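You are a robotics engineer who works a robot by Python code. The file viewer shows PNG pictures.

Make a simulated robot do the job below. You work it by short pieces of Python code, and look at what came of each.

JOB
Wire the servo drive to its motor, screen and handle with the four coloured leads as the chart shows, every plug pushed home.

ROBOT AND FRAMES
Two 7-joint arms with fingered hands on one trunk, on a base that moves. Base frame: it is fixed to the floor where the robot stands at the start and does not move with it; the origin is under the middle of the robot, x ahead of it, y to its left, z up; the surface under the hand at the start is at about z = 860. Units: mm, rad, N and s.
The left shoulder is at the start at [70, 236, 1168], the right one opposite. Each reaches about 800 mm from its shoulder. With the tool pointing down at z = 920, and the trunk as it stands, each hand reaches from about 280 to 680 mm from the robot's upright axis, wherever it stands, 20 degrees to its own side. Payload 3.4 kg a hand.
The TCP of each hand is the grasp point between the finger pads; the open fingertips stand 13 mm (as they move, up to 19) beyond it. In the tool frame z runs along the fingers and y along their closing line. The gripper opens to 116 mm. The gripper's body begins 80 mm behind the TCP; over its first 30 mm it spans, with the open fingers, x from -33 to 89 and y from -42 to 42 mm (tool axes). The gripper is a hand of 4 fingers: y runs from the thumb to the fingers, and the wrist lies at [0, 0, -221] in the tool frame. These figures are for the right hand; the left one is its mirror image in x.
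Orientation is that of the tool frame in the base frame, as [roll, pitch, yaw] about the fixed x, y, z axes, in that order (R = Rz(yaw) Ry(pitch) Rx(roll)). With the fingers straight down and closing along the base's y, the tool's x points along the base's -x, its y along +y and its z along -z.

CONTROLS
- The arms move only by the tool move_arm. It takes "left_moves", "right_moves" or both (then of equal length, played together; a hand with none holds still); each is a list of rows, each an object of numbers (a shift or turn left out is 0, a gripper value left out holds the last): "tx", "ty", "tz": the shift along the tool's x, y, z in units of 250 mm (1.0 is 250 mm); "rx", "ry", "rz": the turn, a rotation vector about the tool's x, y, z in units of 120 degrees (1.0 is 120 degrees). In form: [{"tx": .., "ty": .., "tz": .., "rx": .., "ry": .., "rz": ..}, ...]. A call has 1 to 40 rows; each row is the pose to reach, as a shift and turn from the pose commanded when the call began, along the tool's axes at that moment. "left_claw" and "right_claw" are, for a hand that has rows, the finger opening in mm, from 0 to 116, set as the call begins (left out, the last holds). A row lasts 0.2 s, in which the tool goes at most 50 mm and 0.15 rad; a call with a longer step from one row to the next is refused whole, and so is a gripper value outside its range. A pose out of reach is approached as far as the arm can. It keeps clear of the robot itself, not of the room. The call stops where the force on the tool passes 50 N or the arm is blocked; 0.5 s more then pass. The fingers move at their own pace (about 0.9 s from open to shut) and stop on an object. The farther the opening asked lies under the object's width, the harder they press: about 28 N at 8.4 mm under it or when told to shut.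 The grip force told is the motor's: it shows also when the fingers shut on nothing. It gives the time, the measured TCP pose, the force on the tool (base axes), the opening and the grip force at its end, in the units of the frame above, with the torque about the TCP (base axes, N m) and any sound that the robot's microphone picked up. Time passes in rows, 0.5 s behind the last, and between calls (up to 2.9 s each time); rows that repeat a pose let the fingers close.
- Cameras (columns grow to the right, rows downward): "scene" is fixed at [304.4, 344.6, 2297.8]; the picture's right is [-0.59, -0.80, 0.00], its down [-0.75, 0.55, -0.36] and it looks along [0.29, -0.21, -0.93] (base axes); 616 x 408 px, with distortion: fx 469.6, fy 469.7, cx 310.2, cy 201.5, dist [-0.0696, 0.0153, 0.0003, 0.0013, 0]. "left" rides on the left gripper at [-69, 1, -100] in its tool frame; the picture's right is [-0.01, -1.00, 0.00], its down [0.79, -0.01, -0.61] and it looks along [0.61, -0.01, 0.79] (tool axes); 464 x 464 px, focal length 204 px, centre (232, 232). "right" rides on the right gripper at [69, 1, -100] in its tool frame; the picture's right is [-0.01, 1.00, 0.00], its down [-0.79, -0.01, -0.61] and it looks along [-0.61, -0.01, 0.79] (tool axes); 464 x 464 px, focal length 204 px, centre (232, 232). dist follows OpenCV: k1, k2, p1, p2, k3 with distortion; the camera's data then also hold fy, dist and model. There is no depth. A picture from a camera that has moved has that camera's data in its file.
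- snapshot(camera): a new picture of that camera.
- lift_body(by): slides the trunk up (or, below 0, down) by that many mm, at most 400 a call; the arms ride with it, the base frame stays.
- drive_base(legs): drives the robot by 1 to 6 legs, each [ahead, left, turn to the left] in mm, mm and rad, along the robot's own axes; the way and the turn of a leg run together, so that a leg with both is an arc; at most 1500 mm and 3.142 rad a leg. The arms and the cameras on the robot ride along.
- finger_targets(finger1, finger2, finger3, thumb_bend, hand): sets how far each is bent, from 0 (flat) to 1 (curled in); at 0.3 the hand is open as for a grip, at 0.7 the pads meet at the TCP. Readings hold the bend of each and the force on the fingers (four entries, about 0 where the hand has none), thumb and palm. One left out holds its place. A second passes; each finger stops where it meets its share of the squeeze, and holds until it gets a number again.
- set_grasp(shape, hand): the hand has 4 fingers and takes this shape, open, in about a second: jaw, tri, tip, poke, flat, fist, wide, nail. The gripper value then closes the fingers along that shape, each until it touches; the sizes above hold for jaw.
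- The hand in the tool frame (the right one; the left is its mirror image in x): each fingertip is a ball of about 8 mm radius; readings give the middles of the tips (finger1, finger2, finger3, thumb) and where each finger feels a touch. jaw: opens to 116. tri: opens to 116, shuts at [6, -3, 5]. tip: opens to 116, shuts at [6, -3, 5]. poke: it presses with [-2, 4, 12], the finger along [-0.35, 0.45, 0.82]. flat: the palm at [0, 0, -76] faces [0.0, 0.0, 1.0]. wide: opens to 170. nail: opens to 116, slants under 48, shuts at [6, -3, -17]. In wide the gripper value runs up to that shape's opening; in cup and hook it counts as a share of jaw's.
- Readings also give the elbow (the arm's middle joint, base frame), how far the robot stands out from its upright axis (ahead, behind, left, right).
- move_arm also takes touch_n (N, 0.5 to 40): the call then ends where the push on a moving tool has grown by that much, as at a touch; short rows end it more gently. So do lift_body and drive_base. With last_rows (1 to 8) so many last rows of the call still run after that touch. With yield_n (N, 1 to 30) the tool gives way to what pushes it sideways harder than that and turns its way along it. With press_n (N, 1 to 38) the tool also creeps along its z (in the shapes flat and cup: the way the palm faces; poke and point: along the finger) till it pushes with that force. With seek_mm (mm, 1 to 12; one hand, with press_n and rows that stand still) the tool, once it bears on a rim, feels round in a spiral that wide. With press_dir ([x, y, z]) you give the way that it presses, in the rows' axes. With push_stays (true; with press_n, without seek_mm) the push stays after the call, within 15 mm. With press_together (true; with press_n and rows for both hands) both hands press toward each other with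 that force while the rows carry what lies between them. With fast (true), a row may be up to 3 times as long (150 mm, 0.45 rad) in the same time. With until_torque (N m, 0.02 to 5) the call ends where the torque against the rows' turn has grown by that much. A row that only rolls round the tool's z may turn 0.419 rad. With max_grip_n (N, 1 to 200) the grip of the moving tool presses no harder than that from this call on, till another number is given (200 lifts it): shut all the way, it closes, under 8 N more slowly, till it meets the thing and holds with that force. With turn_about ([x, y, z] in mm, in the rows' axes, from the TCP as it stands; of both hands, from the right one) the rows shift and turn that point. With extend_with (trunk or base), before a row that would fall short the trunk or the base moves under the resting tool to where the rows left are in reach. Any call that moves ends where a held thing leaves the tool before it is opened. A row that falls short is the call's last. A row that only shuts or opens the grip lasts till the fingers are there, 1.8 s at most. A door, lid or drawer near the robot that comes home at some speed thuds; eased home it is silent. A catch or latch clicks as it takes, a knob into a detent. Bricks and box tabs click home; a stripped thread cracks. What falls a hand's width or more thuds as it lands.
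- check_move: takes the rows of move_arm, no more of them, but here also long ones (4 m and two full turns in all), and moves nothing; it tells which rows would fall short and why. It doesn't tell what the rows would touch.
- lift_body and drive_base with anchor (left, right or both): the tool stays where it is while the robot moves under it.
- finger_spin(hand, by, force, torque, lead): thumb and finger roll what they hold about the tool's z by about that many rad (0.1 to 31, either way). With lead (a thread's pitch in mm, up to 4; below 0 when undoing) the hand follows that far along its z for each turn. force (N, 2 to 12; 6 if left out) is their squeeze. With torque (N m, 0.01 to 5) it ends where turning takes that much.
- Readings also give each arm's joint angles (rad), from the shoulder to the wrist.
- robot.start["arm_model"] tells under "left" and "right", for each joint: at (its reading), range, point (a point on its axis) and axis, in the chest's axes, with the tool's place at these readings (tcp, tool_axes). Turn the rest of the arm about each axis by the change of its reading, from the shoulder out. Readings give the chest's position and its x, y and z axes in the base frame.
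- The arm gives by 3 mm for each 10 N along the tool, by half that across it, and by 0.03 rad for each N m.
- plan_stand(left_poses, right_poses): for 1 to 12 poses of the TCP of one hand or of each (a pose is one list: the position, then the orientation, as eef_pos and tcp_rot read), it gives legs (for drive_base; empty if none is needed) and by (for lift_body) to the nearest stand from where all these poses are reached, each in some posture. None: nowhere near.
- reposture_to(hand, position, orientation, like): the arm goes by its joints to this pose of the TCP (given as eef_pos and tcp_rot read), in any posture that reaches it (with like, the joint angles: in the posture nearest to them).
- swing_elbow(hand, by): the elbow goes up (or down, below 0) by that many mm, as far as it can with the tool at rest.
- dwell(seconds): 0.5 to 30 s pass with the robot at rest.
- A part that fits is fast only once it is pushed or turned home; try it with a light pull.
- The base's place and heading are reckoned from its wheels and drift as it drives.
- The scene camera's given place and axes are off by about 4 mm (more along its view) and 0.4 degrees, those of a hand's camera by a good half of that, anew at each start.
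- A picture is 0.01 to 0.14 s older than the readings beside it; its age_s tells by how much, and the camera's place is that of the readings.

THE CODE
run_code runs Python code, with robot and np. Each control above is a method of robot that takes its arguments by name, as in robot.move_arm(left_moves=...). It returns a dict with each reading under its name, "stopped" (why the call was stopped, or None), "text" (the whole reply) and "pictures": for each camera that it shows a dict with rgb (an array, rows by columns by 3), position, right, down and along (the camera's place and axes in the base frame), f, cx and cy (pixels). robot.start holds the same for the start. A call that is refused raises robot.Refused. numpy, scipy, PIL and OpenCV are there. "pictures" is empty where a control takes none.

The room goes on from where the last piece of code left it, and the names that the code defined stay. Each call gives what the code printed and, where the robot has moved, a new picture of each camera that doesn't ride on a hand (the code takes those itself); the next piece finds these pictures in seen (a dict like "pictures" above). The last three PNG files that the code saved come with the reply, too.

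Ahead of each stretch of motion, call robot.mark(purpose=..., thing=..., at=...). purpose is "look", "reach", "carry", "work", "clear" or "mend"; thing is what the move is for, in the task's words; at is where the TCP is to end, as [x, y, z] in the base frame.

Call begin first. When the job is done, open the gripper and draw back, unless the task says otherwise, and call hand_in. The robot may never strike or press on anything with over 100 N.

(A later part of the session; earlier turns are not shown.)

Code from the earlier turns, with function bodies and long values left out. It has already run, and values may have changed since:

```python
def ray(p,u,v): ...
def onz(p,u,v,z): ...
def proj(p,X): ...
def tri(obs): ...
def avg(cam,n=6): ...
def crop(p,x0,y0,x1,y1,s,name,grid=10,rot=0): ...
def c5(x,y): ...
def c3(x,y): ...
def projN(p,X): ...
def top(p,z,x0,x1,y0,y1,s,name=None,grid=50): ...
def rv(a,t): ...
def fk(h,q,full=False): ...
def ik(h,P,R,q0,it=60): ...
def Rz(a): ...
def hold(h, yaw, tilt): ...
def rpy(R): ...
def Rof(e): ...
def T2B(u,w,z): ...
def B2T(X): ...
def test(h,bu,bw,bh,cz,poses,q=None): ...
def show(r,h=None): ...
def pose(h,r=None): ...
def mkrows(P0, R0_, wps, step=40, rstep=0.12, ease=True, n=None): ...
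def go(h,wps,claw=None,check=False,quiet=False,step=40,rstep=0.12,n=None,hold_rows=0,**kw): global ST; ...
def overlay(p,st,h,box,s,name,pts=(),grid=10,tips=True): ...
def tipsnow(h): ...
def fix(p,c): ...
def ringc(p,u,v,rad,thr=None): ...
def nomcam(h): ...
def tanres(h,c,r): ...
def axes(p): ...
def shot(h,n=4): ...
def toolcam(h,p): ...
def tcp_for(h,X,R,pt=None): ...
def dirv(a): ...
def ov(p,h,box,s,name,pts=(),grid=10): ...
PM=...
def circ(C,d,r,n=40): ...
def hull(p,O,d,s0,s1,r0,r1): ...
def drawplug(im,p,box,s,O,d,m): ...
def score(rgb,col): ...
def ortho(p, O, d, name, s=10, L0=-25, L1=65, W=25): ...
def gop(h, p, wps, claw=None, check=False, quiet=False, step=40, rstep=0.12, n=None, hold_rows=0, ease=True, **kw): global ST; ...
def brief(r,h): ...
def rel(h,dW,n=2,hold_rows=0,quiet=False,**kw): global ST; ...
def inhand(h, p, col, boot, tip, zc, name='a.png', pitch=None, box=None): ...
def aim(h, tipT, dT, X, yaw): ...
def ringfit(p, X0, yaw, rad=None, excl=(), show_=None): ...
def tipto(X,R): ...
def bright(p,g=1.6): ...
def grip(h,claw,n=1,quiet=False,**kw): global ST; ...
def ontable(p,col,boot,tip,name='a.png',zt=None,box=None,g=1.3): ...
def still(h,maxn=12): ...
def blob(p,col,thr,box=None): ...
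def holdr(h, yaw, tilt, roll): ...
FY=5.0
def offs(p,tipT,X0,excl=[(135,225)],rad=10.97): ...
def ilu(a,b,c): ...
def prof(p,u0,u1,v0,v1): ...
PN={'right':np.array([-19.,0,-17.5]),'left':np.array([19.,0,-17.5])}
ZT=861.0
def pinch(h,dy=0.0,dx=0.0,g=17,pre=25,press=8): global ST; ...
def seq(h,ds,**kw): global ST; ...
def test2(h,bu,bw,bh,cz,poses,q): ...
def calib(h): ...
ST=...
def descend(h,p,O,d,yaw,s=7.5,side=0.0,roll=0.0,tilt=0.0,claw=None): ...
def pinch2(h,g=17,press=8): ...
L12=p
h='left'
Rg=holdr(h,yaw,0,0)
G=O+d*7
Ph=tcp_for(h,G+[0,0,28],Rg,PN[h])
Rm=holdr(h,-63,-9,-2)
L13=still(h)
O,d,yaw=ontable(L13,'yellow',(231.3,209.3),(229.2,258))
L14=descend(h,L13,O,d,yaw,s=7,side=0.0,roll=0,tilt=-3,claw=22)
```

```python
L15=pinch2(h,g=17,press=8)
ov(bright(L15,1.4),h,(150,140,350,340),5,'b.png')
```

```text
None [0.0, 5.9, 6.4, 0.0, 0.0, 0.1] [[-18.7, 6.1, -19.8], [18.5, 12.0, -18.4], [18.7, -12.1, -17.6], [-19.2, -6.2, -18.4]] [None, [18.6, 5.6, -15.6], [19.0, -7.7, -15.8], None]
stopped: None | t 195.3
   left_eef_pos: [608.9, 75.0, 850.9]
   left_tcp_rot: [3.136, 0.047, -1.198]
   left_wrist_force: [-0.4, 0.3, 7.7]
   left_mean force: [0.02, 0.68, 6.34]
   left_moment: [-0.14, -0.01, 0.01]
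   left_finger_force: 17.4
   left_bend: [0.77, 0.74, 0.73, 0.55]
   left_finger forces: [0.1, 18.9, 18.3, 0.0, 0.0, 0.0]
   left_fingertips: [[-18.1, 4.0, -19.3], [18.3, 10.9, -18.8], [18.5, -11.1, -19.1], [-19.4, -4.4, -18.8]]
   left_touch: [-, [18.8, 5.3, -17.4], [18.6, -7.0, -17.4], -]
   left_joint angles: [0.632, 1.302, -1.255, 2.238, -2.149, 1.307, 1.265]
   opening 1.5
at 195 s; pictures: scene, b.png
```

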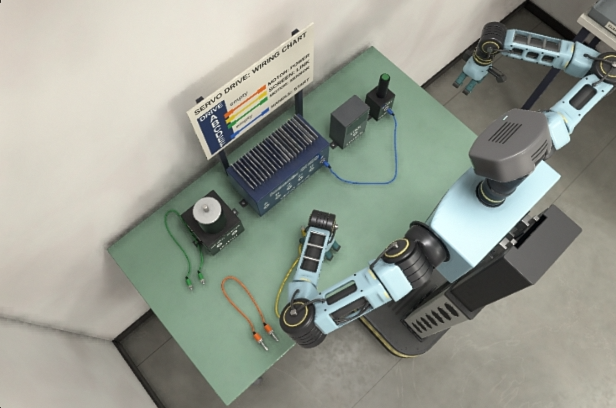

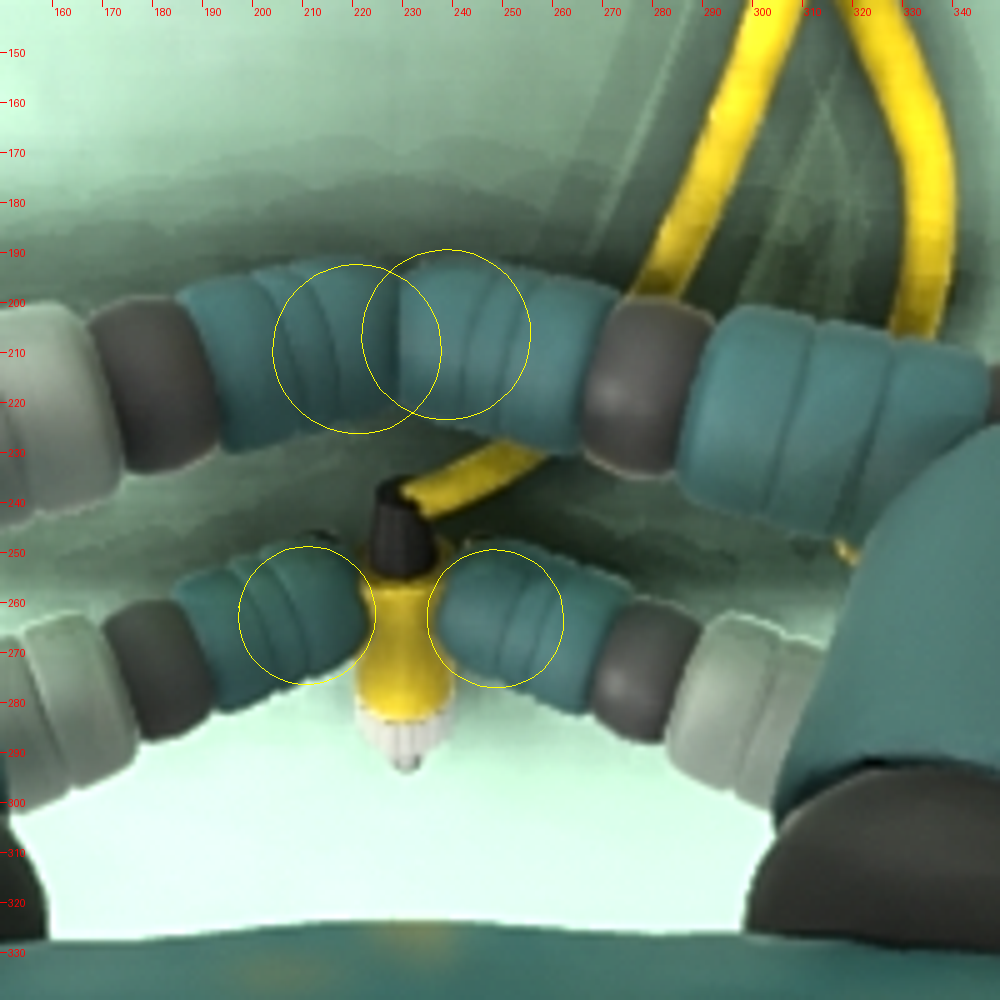

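```python
nT=L15['R'].T@[0,0,-1.]; pt=np.degrees(np.arctan2(nT[0],nT[2])); print(pt)
tipT,dT=inhand(h,bright(L15),'yellow',(229.3,238.2),(230.7,292.6),-15.5,pitch=pt,box=(200,220,262,305))
SC=np.array([811.5,40,909.3])
P1,R1=aim(h,tipT,dT,SC-dirv(FY)*27,FY); print(P1,rpy(R1))
P0,R0=L15['P'],L15['R']
wps=[(P0+[0,0,10],R0),(P0+[2,2,30],R0),(P0+[25,20,80],holdr(h,-50,-3,0)),(np.array([700,85,935]),holdr(h,-15,-3,0)),(P1+[-12,15,18],R1),(P1,R1)]
gop(h,L15,wps,check=True,step=22)
```

```text
2.895675166457361
pitch by length 5.2 len 46.4 tip [ 49.61  -0.7  -17.05] dir [ 1.   -0.02 -0.05] pinch from body rear 6.4
[734.36  33.48 894.78] [3.14 0.05 0.07]
16 every row is in reach
at 195 s; pictures: scene, a.png
```

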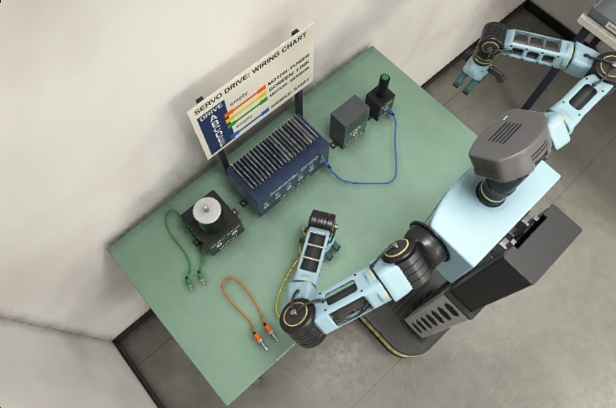

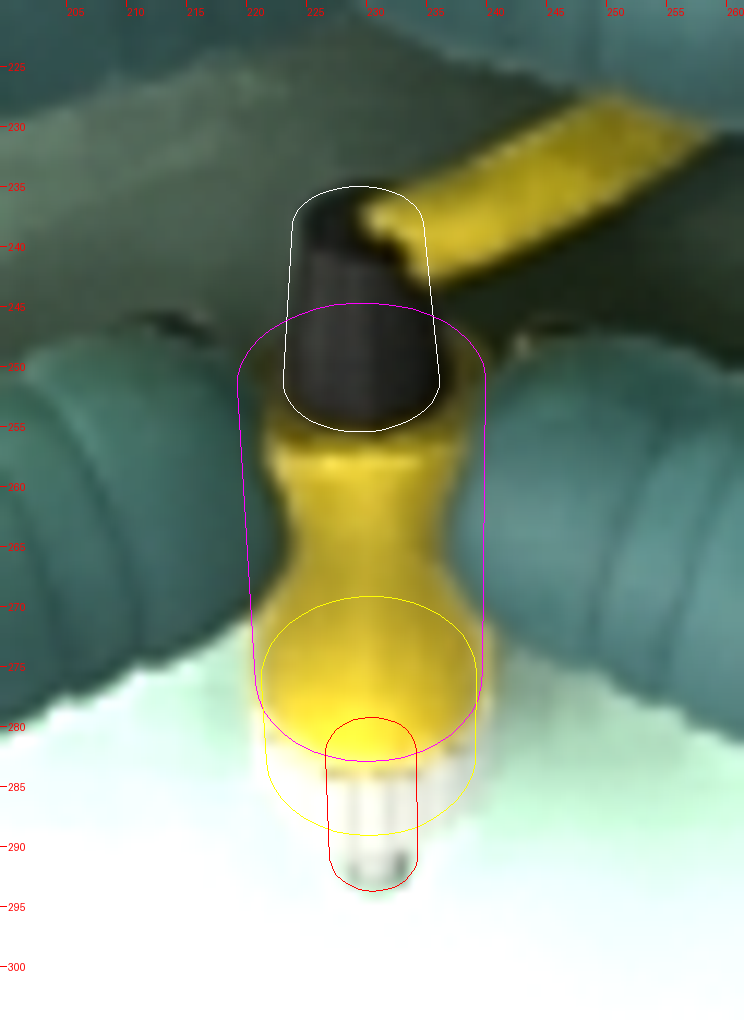

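```python
robot.mark(purpose='carry',thing='yellow lead, first plug to drive socket C',at=[float(x) for x in P1])
gop(h,L15,wps,step=22,n=22,hold_rows=1)
L16=still(h)
crop(bright(L16,1.3),0,0,464,464,2,'a.png',grid=20)
crop(bright(L16,1.4),190,220,280,340,8,'b.png',grid=10)
```

```text
stopped: None | t 200.1
   left_eef_pos: [734.7, 33.3, 894.0]
   left_tcp_rot: [-3.14, 0.049, 0.062]
   left_wrist_force: [0.2, 0.7, 0.2]
   left_moment: [-0.03, 0.03, 0.03]
   left_finger_force: 17.2
   left_bend: [0.77, 0.74, 0.73, 0.55]
   left_finger forces: [0.0, 13.8, 14.2, 0.0, 0.1, 0.1]
   left_fingertips: [[-18.1, 4.0, -19.3], [18.8, 9.9, -18.0], [18.9, -10.7, -18.3], [-19.4, -4.4, -18.8]]
   left_touch: [-, [19.2, 5.9, -15.7], [19.1, -6.0, -17.4], -]
   left_joint angles: [0.81, 0.89, -1.08, 1.845, -2.007, 1.597, 2.379]
still after 2 6.0555725
at 200 s; pictures: scene, a.png, b.png
```

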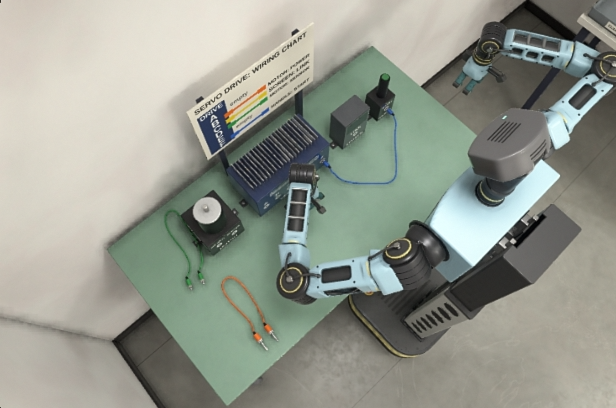

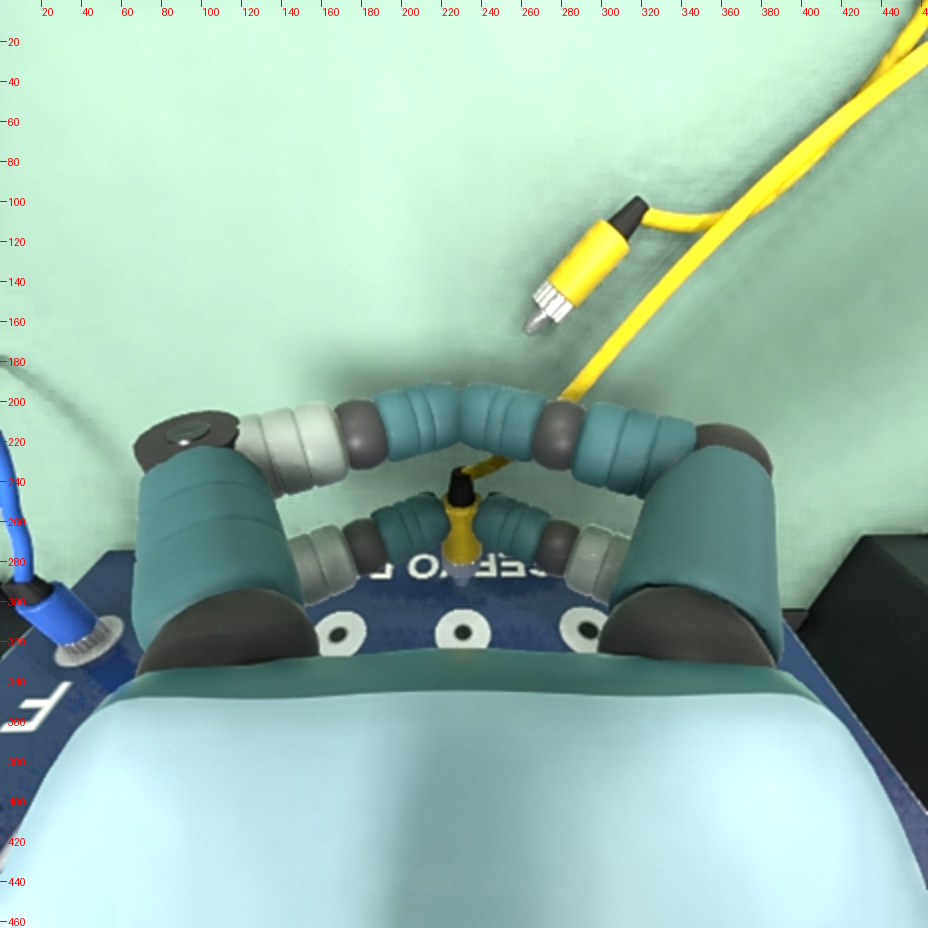

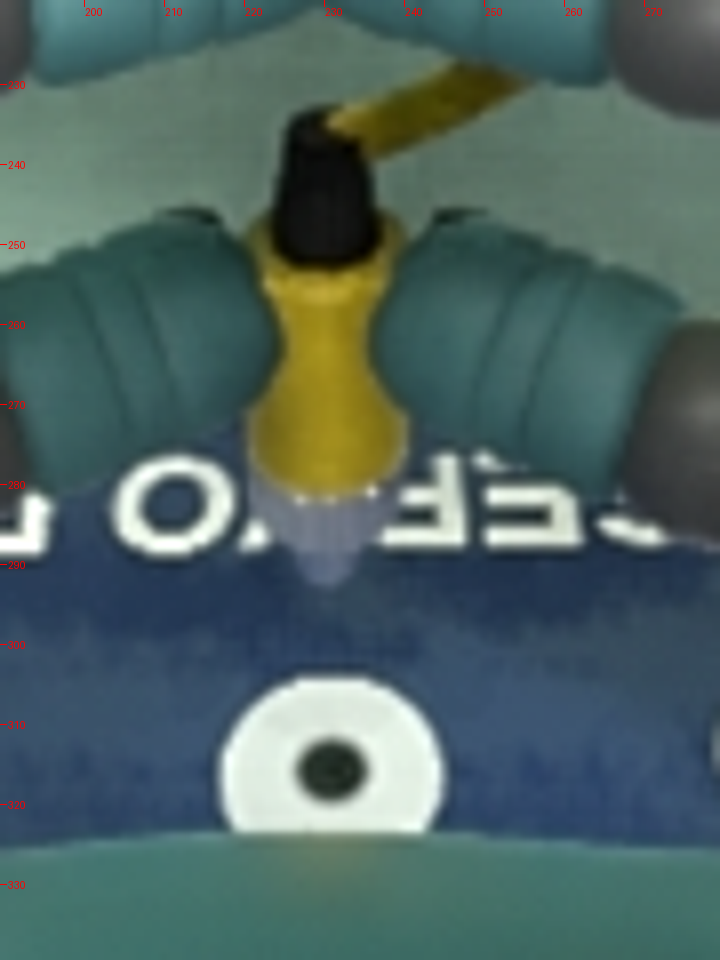

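```python
tipT,dT=inhand(h,bright(L16,2.0),'yellow',(229.8,236.3),(230.2,291.0),-14,box=(200,220,262,305))
X,o=offs(L16,tipT,SC,excl=[(0,58),(302,360)])
print(proj(L16,X), ringfit(L16,SC,FY,excl=[(0,58),(302,360)]))
```

```text
pitch by length 5.8 len 44.5 tip [ 47.97  -0.36 -16.94] dir [ 0.99 -0.01 -0.1 ] pinch from body rear 6.0
ring [815.31  40.23 904.75] n 49 rms 0.09 | tip: in, left, up [-33.51   0.22   3.04]
[230.93 315.93] (array([811.5 ,  39.99, 907.23]), np.float64(10.68098277007991), 49, np.float64(0.09))
at 200 s; pictures: a.png
```

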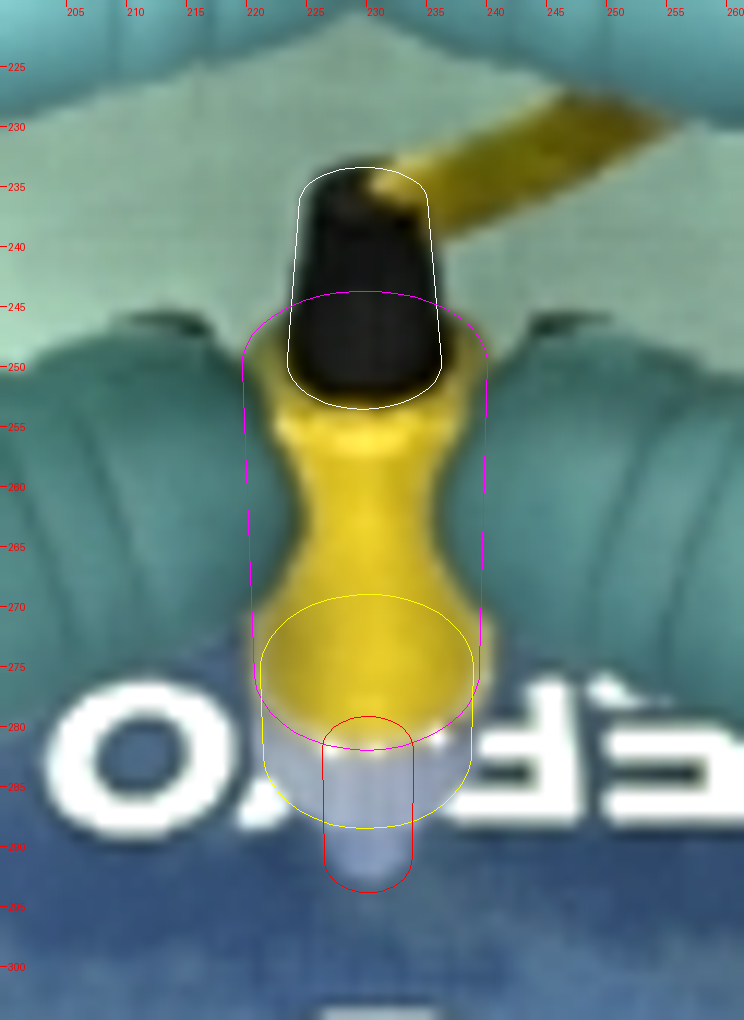

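```python
def blob(p,u,v,r=7,dark=True):
    g=p['rgb'].astype(float).mean(2); y0,x0=int(round(v))-r,int(round(u))-r; w=g[y0:y0+2*r+1,x0:x0+2*r+1]
    yy,xx=np.mgrid[y0:y0+2*r+1,x0:x0+2*r+1]; m=((yy-v)**2+(xx-u)**2)<=r*r
    t=(np.percentile(w[m],90)-w); t=np.clip(t-0.3*t[m].max(),0,0.4*t[m].max())*m
    return (t*xx).sum()/t.sum(),(t*yy).sum()/t.sum()
def onface(p,uv,X0):
    o_,d_=ray(p,*uv); n=dirv(FY); return o_+d_*((X0-o_)@n)/(d_@n)
hs=[blob(L16,*uv) for uv in [(168.5,317),(231,316),(293.5,315)]]; print(hs)
for dx in (0,2,4):
    Q=[onface(L16,uv,SC+dirv(FY)*dx) for uv in hs]; print(dx,Q,np.linalg.norm(Q[0]-Q[2])/2)
tipT,dT=inhand(h,bright(L16,2.0),'yellow',(229.8,236.3),(230.2,290.3),-14,pitch=3.5,box=(200,220,262,305))
crop(bright(L16,1.2),140,290,320,340,6,'b.png',grid=10)
```

```text
[(np.float64(168.51612198585005), np.float64(317.060058493016)), (np.float64(231.0181919423373), np.float64(315.84189162613825)), (np.float64(294.15904864817423), np.float64(314.9028563226903))]
0 [array([815.68,  -7.79, 907.46]), array([811.5 ,  40.05, 907.16]), array([807.28,  88.25, 907.11])] 48.205771299742075
2 [array([817.74,  -8.34, 906.16]), array([813.49,  40.18, 905.86]), array([809.22,  89.06, 905.8 ])] 48.88681731571037
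4 [array([819.79,  -8.88, 904.86]), array([815.49,  40.32, 904.56]), array([811.15,  89.87, 904.5 ])] 49.56786333167864
pitch by length 4.9 len 45.6 tip [ 48.72  -0.35 -15.82] dir [ 1.   -0.01 -0.06] pinch from body rear 6.4
at 200 s; pictures: a.png, b.png
```

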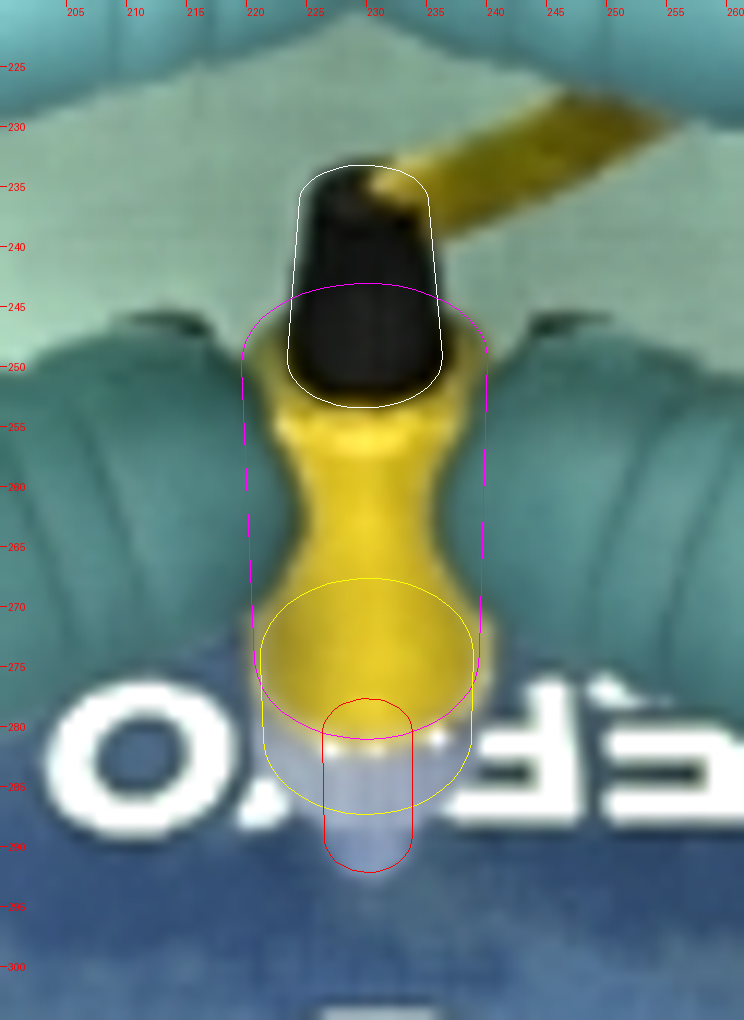

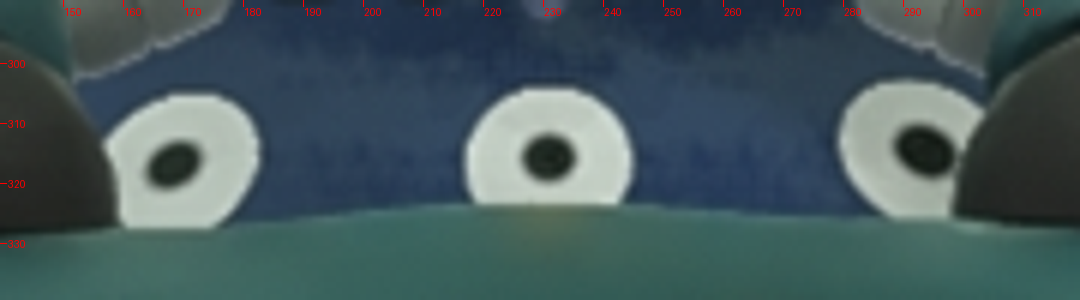

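```python
SC=np.array([811.0,40.0,907.5])
P1,R1=aim(h,tipT,dT,SC-dirv(FY)*4.5+[0,0,0.6],FY); print(P1,rpy(R1))
gop(h,L16,[(P1,R1)],n=5,hold_rows=1)
L17=still(h)
X,o=offs(L17,tipT,SC,excl=[(120,240)],rad=10.65)
crop(bright(L17,1.3),200,225,262,320,11,'a.png',grid=5)
```

```text
[757.12  35.19 895.29] [3.14 0.06 0.08]
stopped: None | t 201.4
   left_eef_pos: [758.7, 34.3, 895.3]
   left_tcp_rot: [-3.14, 0.054, 0.083]
   left_wrist_force: [0.3, 0.3, 0.1]
   left_moment: [-0.02, 0.01, -0.05]
   left_finger_force: 17.5
   left_bend: [0.77, 0.74, 0.73, 0.55]
   left_finger forces: [0.0, 13.9, 14.0, 0.1, 0.1, 0.0]
   left_fingertips: [[-18.1, 4.0, -19.3], [18.8, 9.9, -18.0], [18.9, -10.7, -18.3], [-19.4, -4.4, -18.8]]
   left_touch: [-, [19.1, 6.4, -16.8], [19.2, -5.7, -17.0], -]
   left_joint angles: [0.876, 0.833, -1.108, 1.731, -1.988, 1.599, 2.353]
still after 3 11.506119
ring [811.83  40.01 908.45] n 47 rms 0.06 | tip: in, left, up [-4.28 -0.31 -0.27]
at 201 s; pictures: scene, a.png
```

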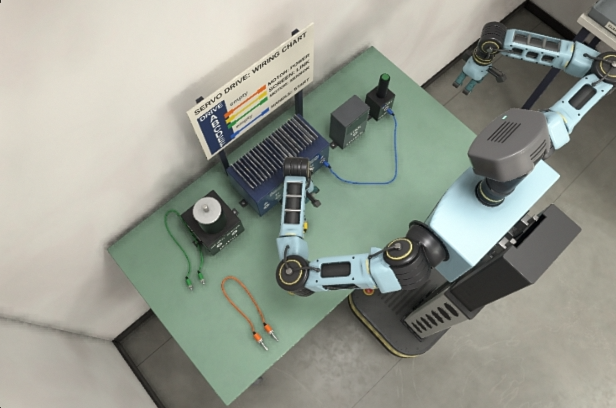

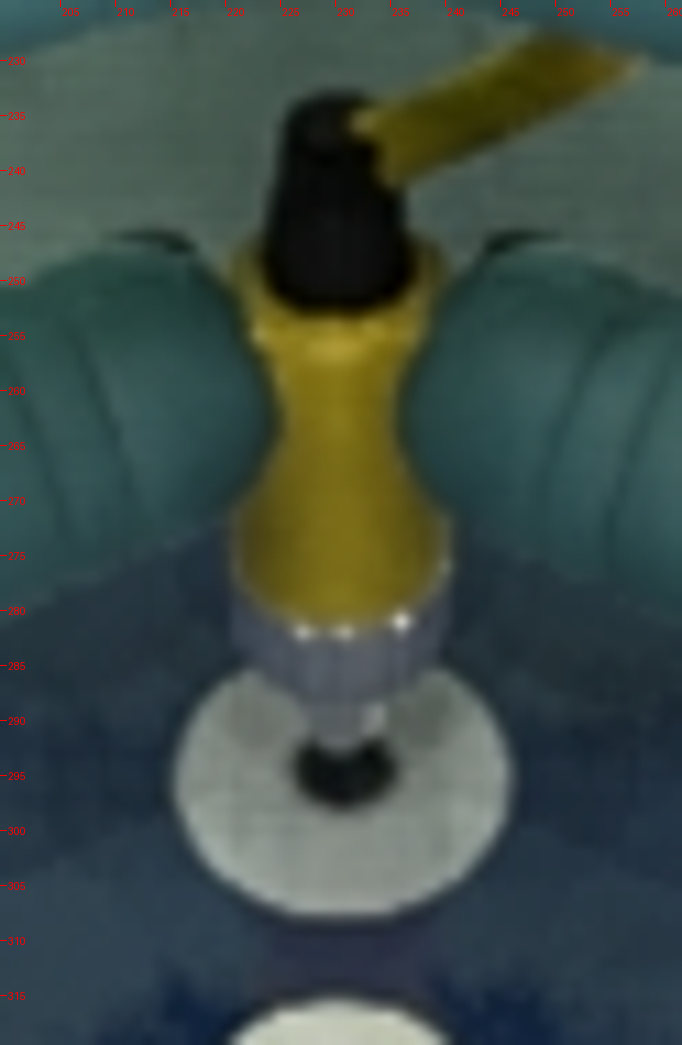

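```python
robot.mark(purpose='work',thing='yellow plug, push home in drive socket C',at=[float(x) for x in L17['P']+ilu(13,0.3,0.6)])
rel(h,ilu(3.8,0.3,0.6),n=4,hold_rows=2,touch_n=2.5)
L18=still(h)
X,o=offs(L18,tipT,X,excl=[(120,240)],rad=10.65)
crop(bright(L18,1.5),200,225,262,320,11,'a.png',grid=5)
```

```text
stopped: None | t 202.8
   left_eef_pos: [761.6, 36.0, 896.8]
   left_tcp_rot: [-3.138, 0.055, 0.085]
   left_wrist_force: [-1.6, -1.6, 0.0]
   left_mean force: [-1.82, -0.88, 0.1]
   left_moment: [0.01, -0.04, -0.03]
   left_finger_force: 17.0
   left_bend: [0.77, 0.74, 0.73, 0.55]
   left_finger forces: [0.0, 14.6, 14.0, 0.2, 0.0, 0.0]
   left_fingertips: [[-18.1, 4.0, -19.3], [18.8, 9.9, -18.0], [18.9, -10.7, -18.3], [-19.4, -4.4, -18.8]]
   left_touch: [-, [18.9, 5.9, -16.4], [19.2, -6.1, -17.1], -]
   left_joint angles: [0.881, 0.826, -1.107, 1.716, -1.986, 1.6, 2.344]
still after 5 9.3971405
ring [810.68  40.53 908.93] n 47 rms 0.07 | tip: in, left, up [-0.48  0.72  0.19]
at 204 s; pictures: scene, a.png
```

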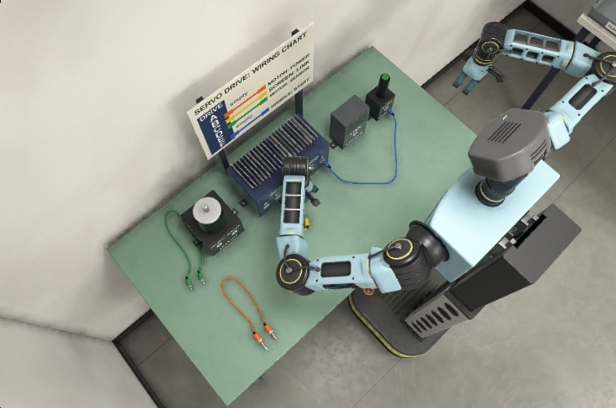

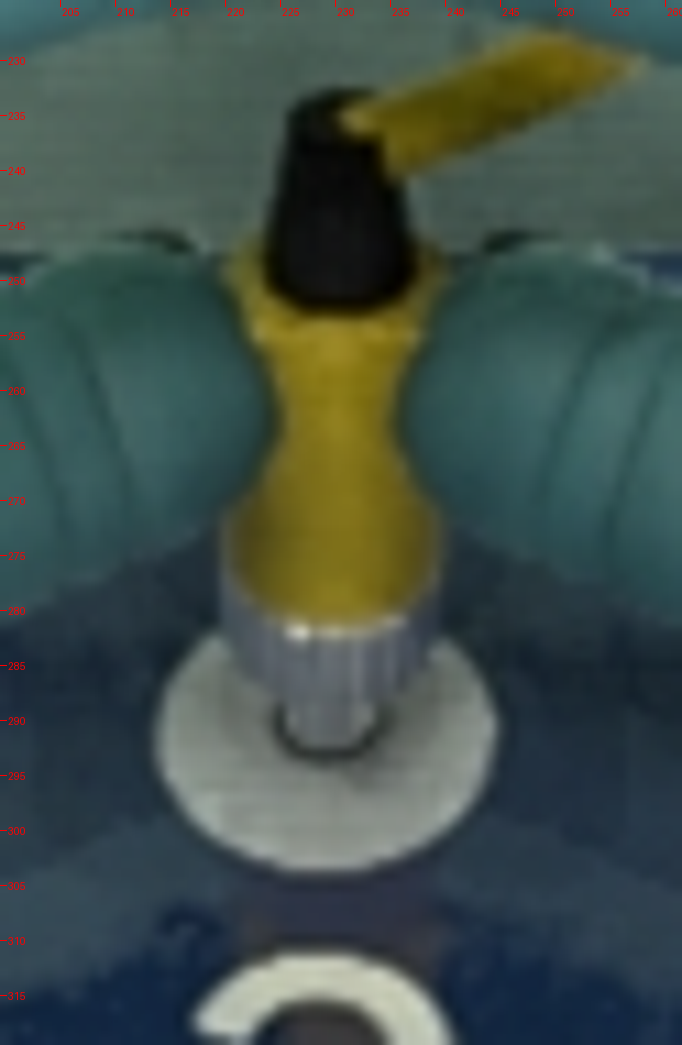

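```python
rel(h,ilu(5,-0.6,0),n=5,hold_rows=2,touch_n=8)
L19=shot(h,2)
X,o=offs(L19,tipT,X,excl=[(110,250)],rad=10.65)
crop(bright(L19,1.5),200,225,262,320,11,'a.png',grid=5)
```

```text
stopped: None | t 205.1
   left_eef_pos: [764.9, 35.0, 896.6]
   left_tcp_rot: [-3.138, 0.055, 0.087]
   left_wrist_force: [-5.7, -0.6, 1.1]
   left_mean force: [-6.12, -0.5, -0.19]
   left_moment: [-0.02, -0.09, 0.0]
   left_finger_force: 17.0
   left_bend: [0.77, 0.74, 0.73, 0.55]
   left_finger forces: [0.1, 14.1, 14.4, 0.0, 0.0, 0.0]
   left_fingertips: [[-18.1, 4.0, -19.3], [18.8, 9.9, -18.0], [18.9, -10.7, -18.3], [-19.4, -4.4, -18.8]]
   left_touch: [-, [19.2, 5.8, -15.8], [18.6, -6.0, -17.1], -]
   left_joint angles: [0.888, 0.813, -1.108, 1.698, -1.988, 1.604, 2.34]
ring [810.08  39.75 908.29] n 43 rms 0.08 | tip: in, left, up [2.23 0.11 1.16]
at 205 s; pictures: scene, a.png
```

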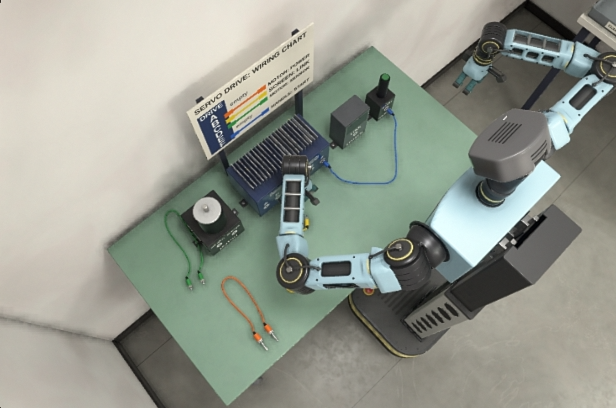

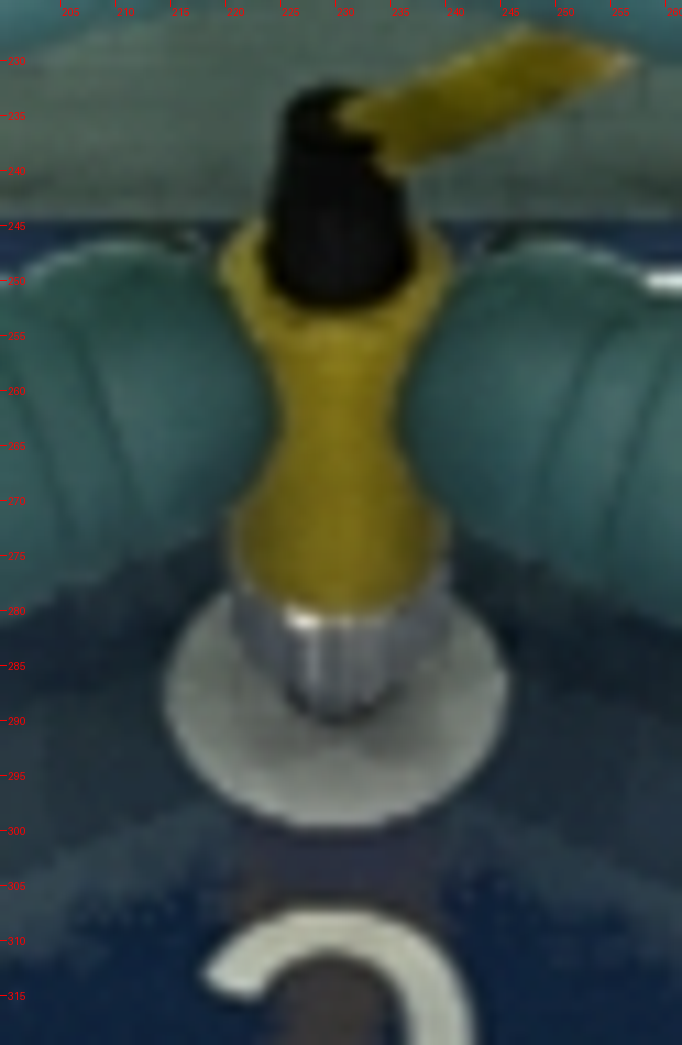

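```python
rel(h,ilu(9.8,0,-0.6),n=10,hold_rows=2,touch_n=9.5)
L20=shot(h,2)
X,o=offs(L20,tipT,X,excl=[(100,260)],rad=10.65)
crop(bright(L20,1.5),200,225,262,320,11,'a.png',grid=5)
```

```text
stopped: None | t 208.1
   left_eef_pos: [774.1, 35.0, 897.1]
   left_tcp_rot: [-3.14, 0.051, 0.086]
   left_wrist_force: [-9.8, 0.3, 4.4]
   left_mean force: [-10.5, 0.06, 3.17]
   left_moment: [-0.03, -0.21, 0.04]
   left_finger_force: 15.9
   left_bend: [0.77, 0.75, 0.74, 0.55]
   left_finger forces: [0.0, 12.7, 14.1, 0.0, 0.1, 0.0]
   left_fingertips: [[-18.1, 4.0, -19.3], [18.2, 8.5, -19.0], [19.5, -9.0, -18.8], [-19.4, -4.4, -18.8]]
   left_touch: [-, [17.3, 4.6, -15.2], [17.4, -6.4, -15.6], -]
   left_joint angles: [0.902, 0.789, -1.108, 1.653, -1.991, 1.602, 2.32]
   heard: snap
ring [809.97  38.51 909.97] n 24 rms 0.11 | tip: in, left, up [12.04 -0.38  0.69]
at 208 s; pictures: scene, a.png
```

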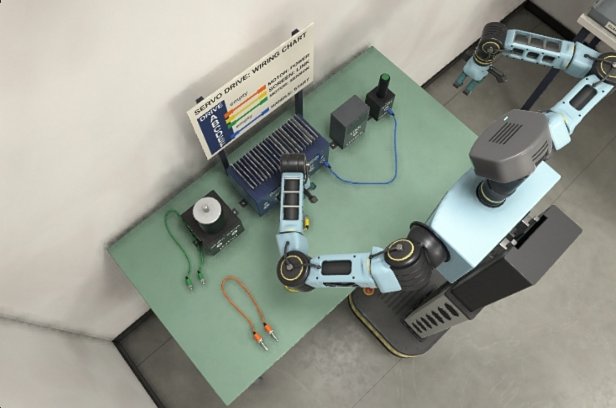

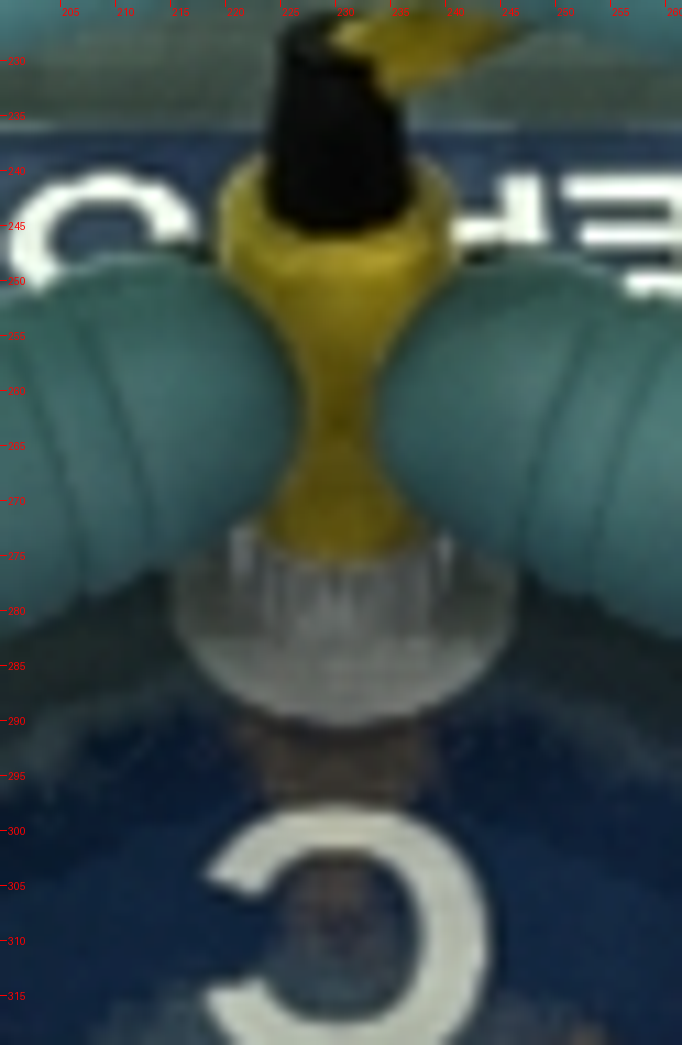

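```python
seq(h,[ilu(a,0,0) for a in (-2,-4,-5.5,-6.3,-6.3,-6.3)])
L21=shot(h,2)
crop(bright(L21,1.5),200,215,262,310,11,'a.png',grid=5)
```

```text
stopped: None | t 209.5
   left_eef_pos: [773.1, 34.1, 897.7]
   left_tcp_rot: [-3.139, 0.053, 0.085]
   left_wrist_force: [3.3, -0.3, 1.0]
   left_mean force: [2.96, 1.93, 1.92]
   left_moment: [-0.04, -0.01, 0.04]
   left_finger_force: 17.6
   left_bend: [0.77, 0.75, 0.74, 0.55]
   left_finger forces: [0.0, 12.7, 14.2, 0.0, 0.0, 0.0]
   left_fingertips: [[-18.1, 4.0, -19.3], [18.2, 8.5, -19.0], [19.5, -9.0, -18.8], [-19.4, -4.4, -18.8]]
   left_touch: [-, [16.7, 4.9, -13.4], [18.1, -5.9, -14.7], -]
   left_joint angles: [0.897, 0.799, -1.105, 1.674, -1.988, 1.606, 2.332]
at 210 s; pictures: scene, a.png
```

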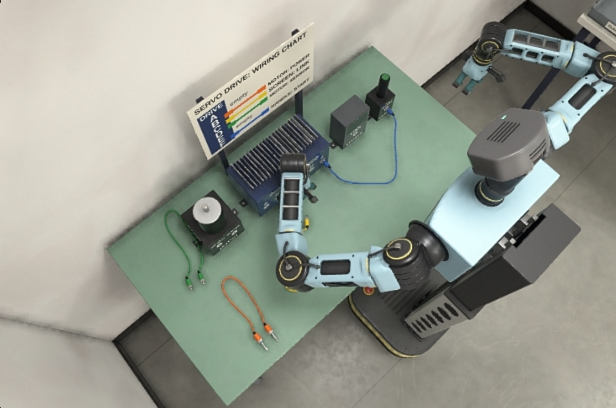

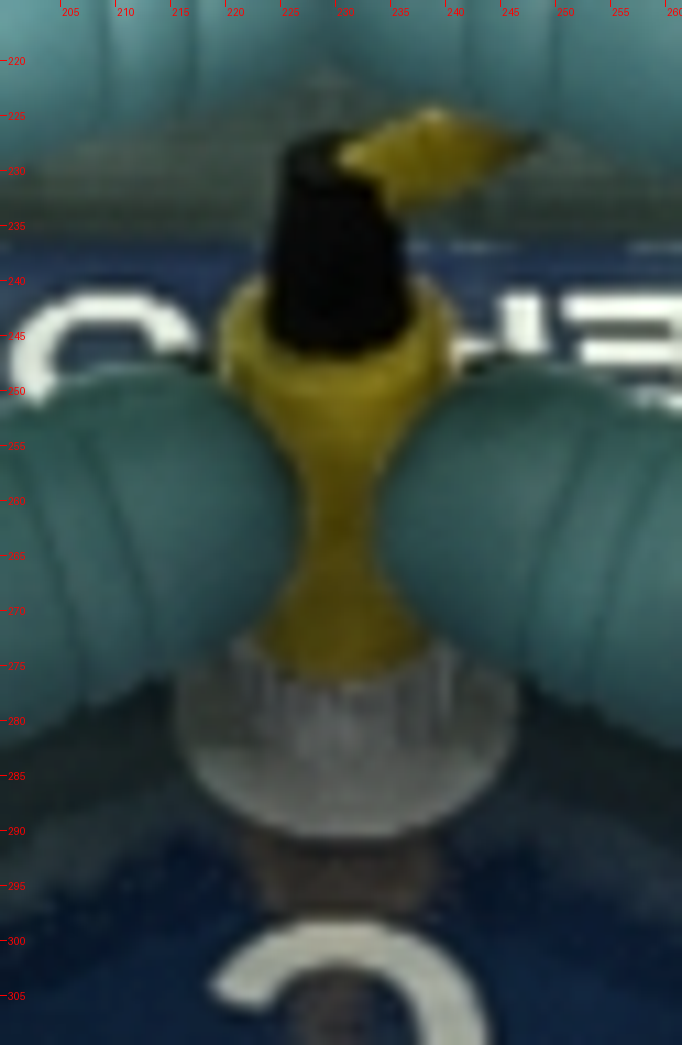

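```python
robot.mark(purpose='clear',thing='yellow plug in drive socket C',at=[float(x) for x in L21['P']])
grip(h,34,max_grip_n=200)
L22=still(h)
X,r_,n_,e_=ringfit(L22,X,FY,rad=10.65,excl=[(115,245)]); print(X,n_,e_)
m=PM['yellow']; box=(195,215,265,310); im=crop(bright(L22,1.6),*box,11,'a.png',grid=5)
drawplug(im,L22,box,11,X-dirv(FY)*(m['L']+m['Lc']),dirv(FY),m); im.save('a.png')
crop(bright(L22,1.2),0,0,464,464,2,'b.png',grid=20)
top(bright(L22,1.2),ZT+3,560,800,-60,220,4,'c.png',grid=20)
```

```text
stopped: None | t 211.4
   left_eef_pos: [771.3, 34.4, 898.3]
   left_tcp_rot: [-3.139, 0.057, 0.087]
   left_wrist_force: [0.7, 0.1, 0.4]
   left_mean force: [0.74, 0.45, 0.06]
   left_moment: [0.0, -0.02, 0.02]
   left_finger_force: 0.1
   left_bend: [0.62, 0.62, 0.61, 0.48]
   left_finger forces: [0.1, 0.1, 0.0, 0.0, 0.0, 0.0]
   left_fingertips: [[-18.9, 25.0, -17.3], [18.4, 24.5, -17.1], [19.7, -25.3, -17.3], [-18.8, -25.1, -16.7]]
   left_joint angles: [0.901, 0.796, -1.107, 1.67, -1.986, 1.609, 2.328]
   opening 34.2
still after 1 11.457336
[810.26  40.25 908.03] 45 0.07
at 211 s; pictures: scene, a.png, b.png, c.png
```

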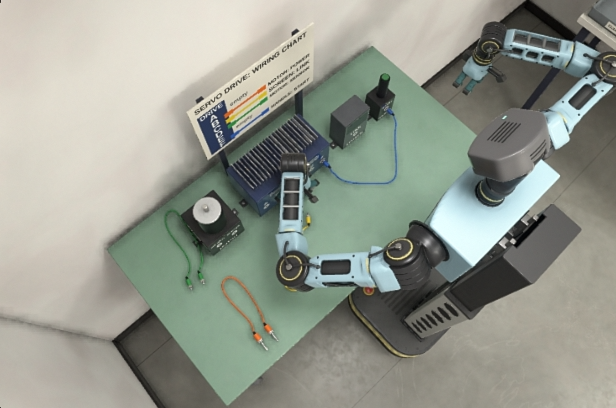

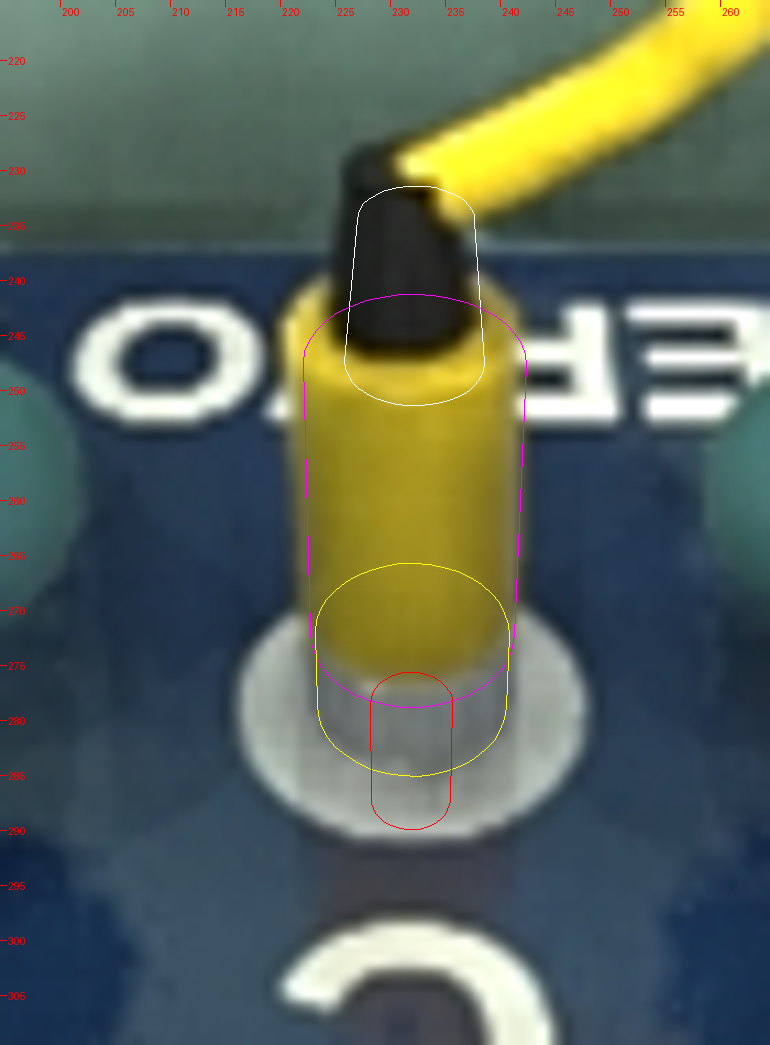

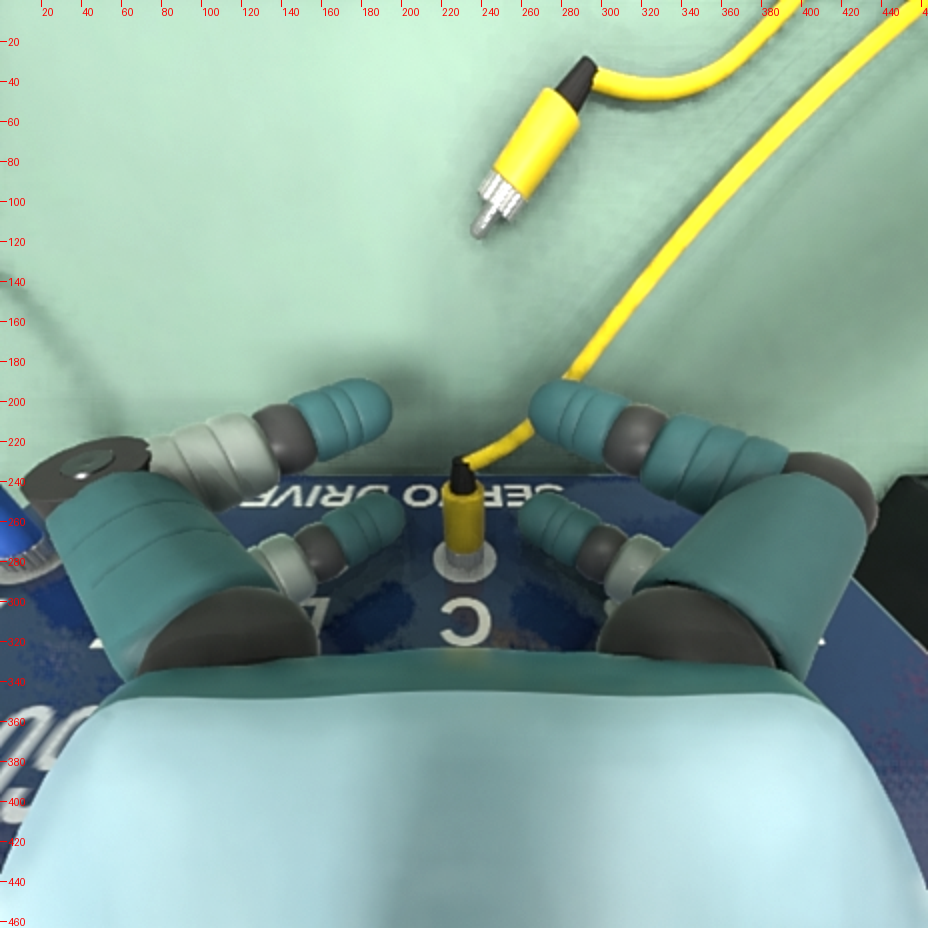

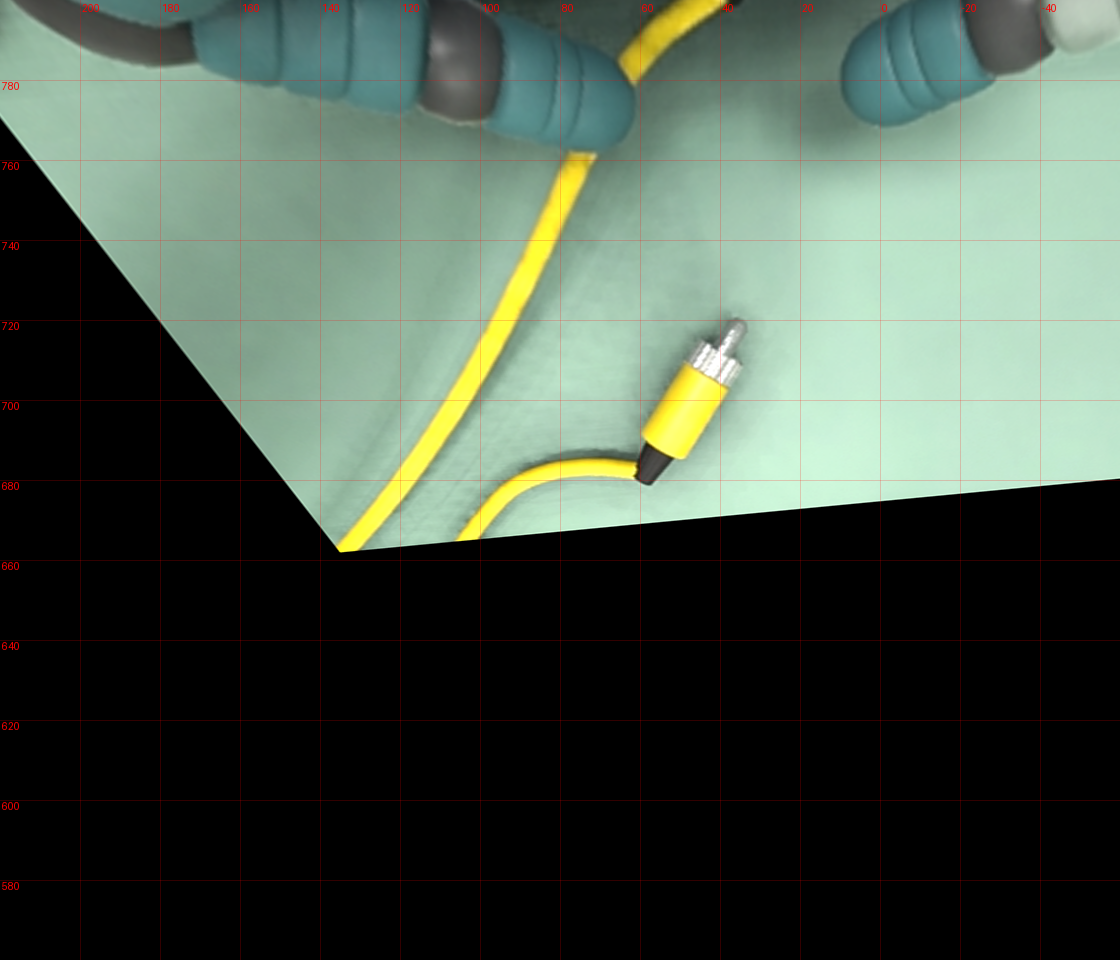

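```python
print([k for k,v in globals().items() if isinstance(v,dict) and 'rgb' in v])
p=shot(h,8)
g=p['rgb'].astype(float)
print([(y,g[y,229:234].mean(0).round().astype(int).tolist()) for y in range(272,293)])
q=dict(p); q['rgb']=np.clip((g-30)*2.6,0,255).astype(np.uint8)
crop(q,208,260,256,298,22,'a.png',grid=2)
O,d,yaw=ontable(p,'yellow',(294.5,30),(237.5,116.5),name='b.png',g=0.9)
```

```text
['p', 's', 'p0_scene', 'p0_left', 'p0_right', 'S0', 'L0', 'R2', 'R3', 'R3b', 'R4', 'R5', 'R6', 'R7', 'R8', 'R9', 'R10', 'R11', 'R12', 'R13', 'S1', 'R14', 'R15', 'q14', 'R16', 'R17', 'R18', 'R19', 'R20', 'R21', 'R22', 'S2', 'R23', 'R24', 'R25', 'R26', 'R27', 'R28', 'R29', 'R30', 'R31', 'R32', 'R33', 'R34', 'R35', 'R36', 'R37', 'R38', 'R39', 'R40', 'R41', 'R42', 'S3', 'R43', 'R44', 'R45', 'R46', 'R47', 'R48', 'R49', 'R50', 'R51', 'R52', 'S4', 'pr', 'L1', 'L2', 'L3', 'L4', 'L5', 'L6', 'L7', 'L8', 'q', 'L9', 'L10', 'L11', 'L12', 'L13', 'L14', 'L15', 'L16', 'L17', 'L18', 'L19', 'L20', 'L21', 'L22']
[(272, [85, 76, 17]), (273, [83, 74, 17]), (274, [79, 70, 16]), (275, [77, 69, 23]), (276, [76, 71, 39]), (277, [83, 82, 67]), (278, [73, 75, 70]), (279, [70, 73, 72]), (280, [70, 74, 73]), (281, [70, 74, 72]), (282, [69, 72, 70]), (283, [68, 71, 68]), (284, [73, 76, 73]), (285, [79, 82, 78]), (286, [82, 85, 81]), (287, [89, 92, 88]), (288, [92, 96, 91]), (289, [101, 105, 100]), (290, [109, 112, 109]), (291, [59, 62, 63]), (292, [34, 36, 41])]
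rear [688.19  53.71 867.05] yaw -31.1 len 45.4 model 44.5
at 211 s; pictures: a.png, b.png
```

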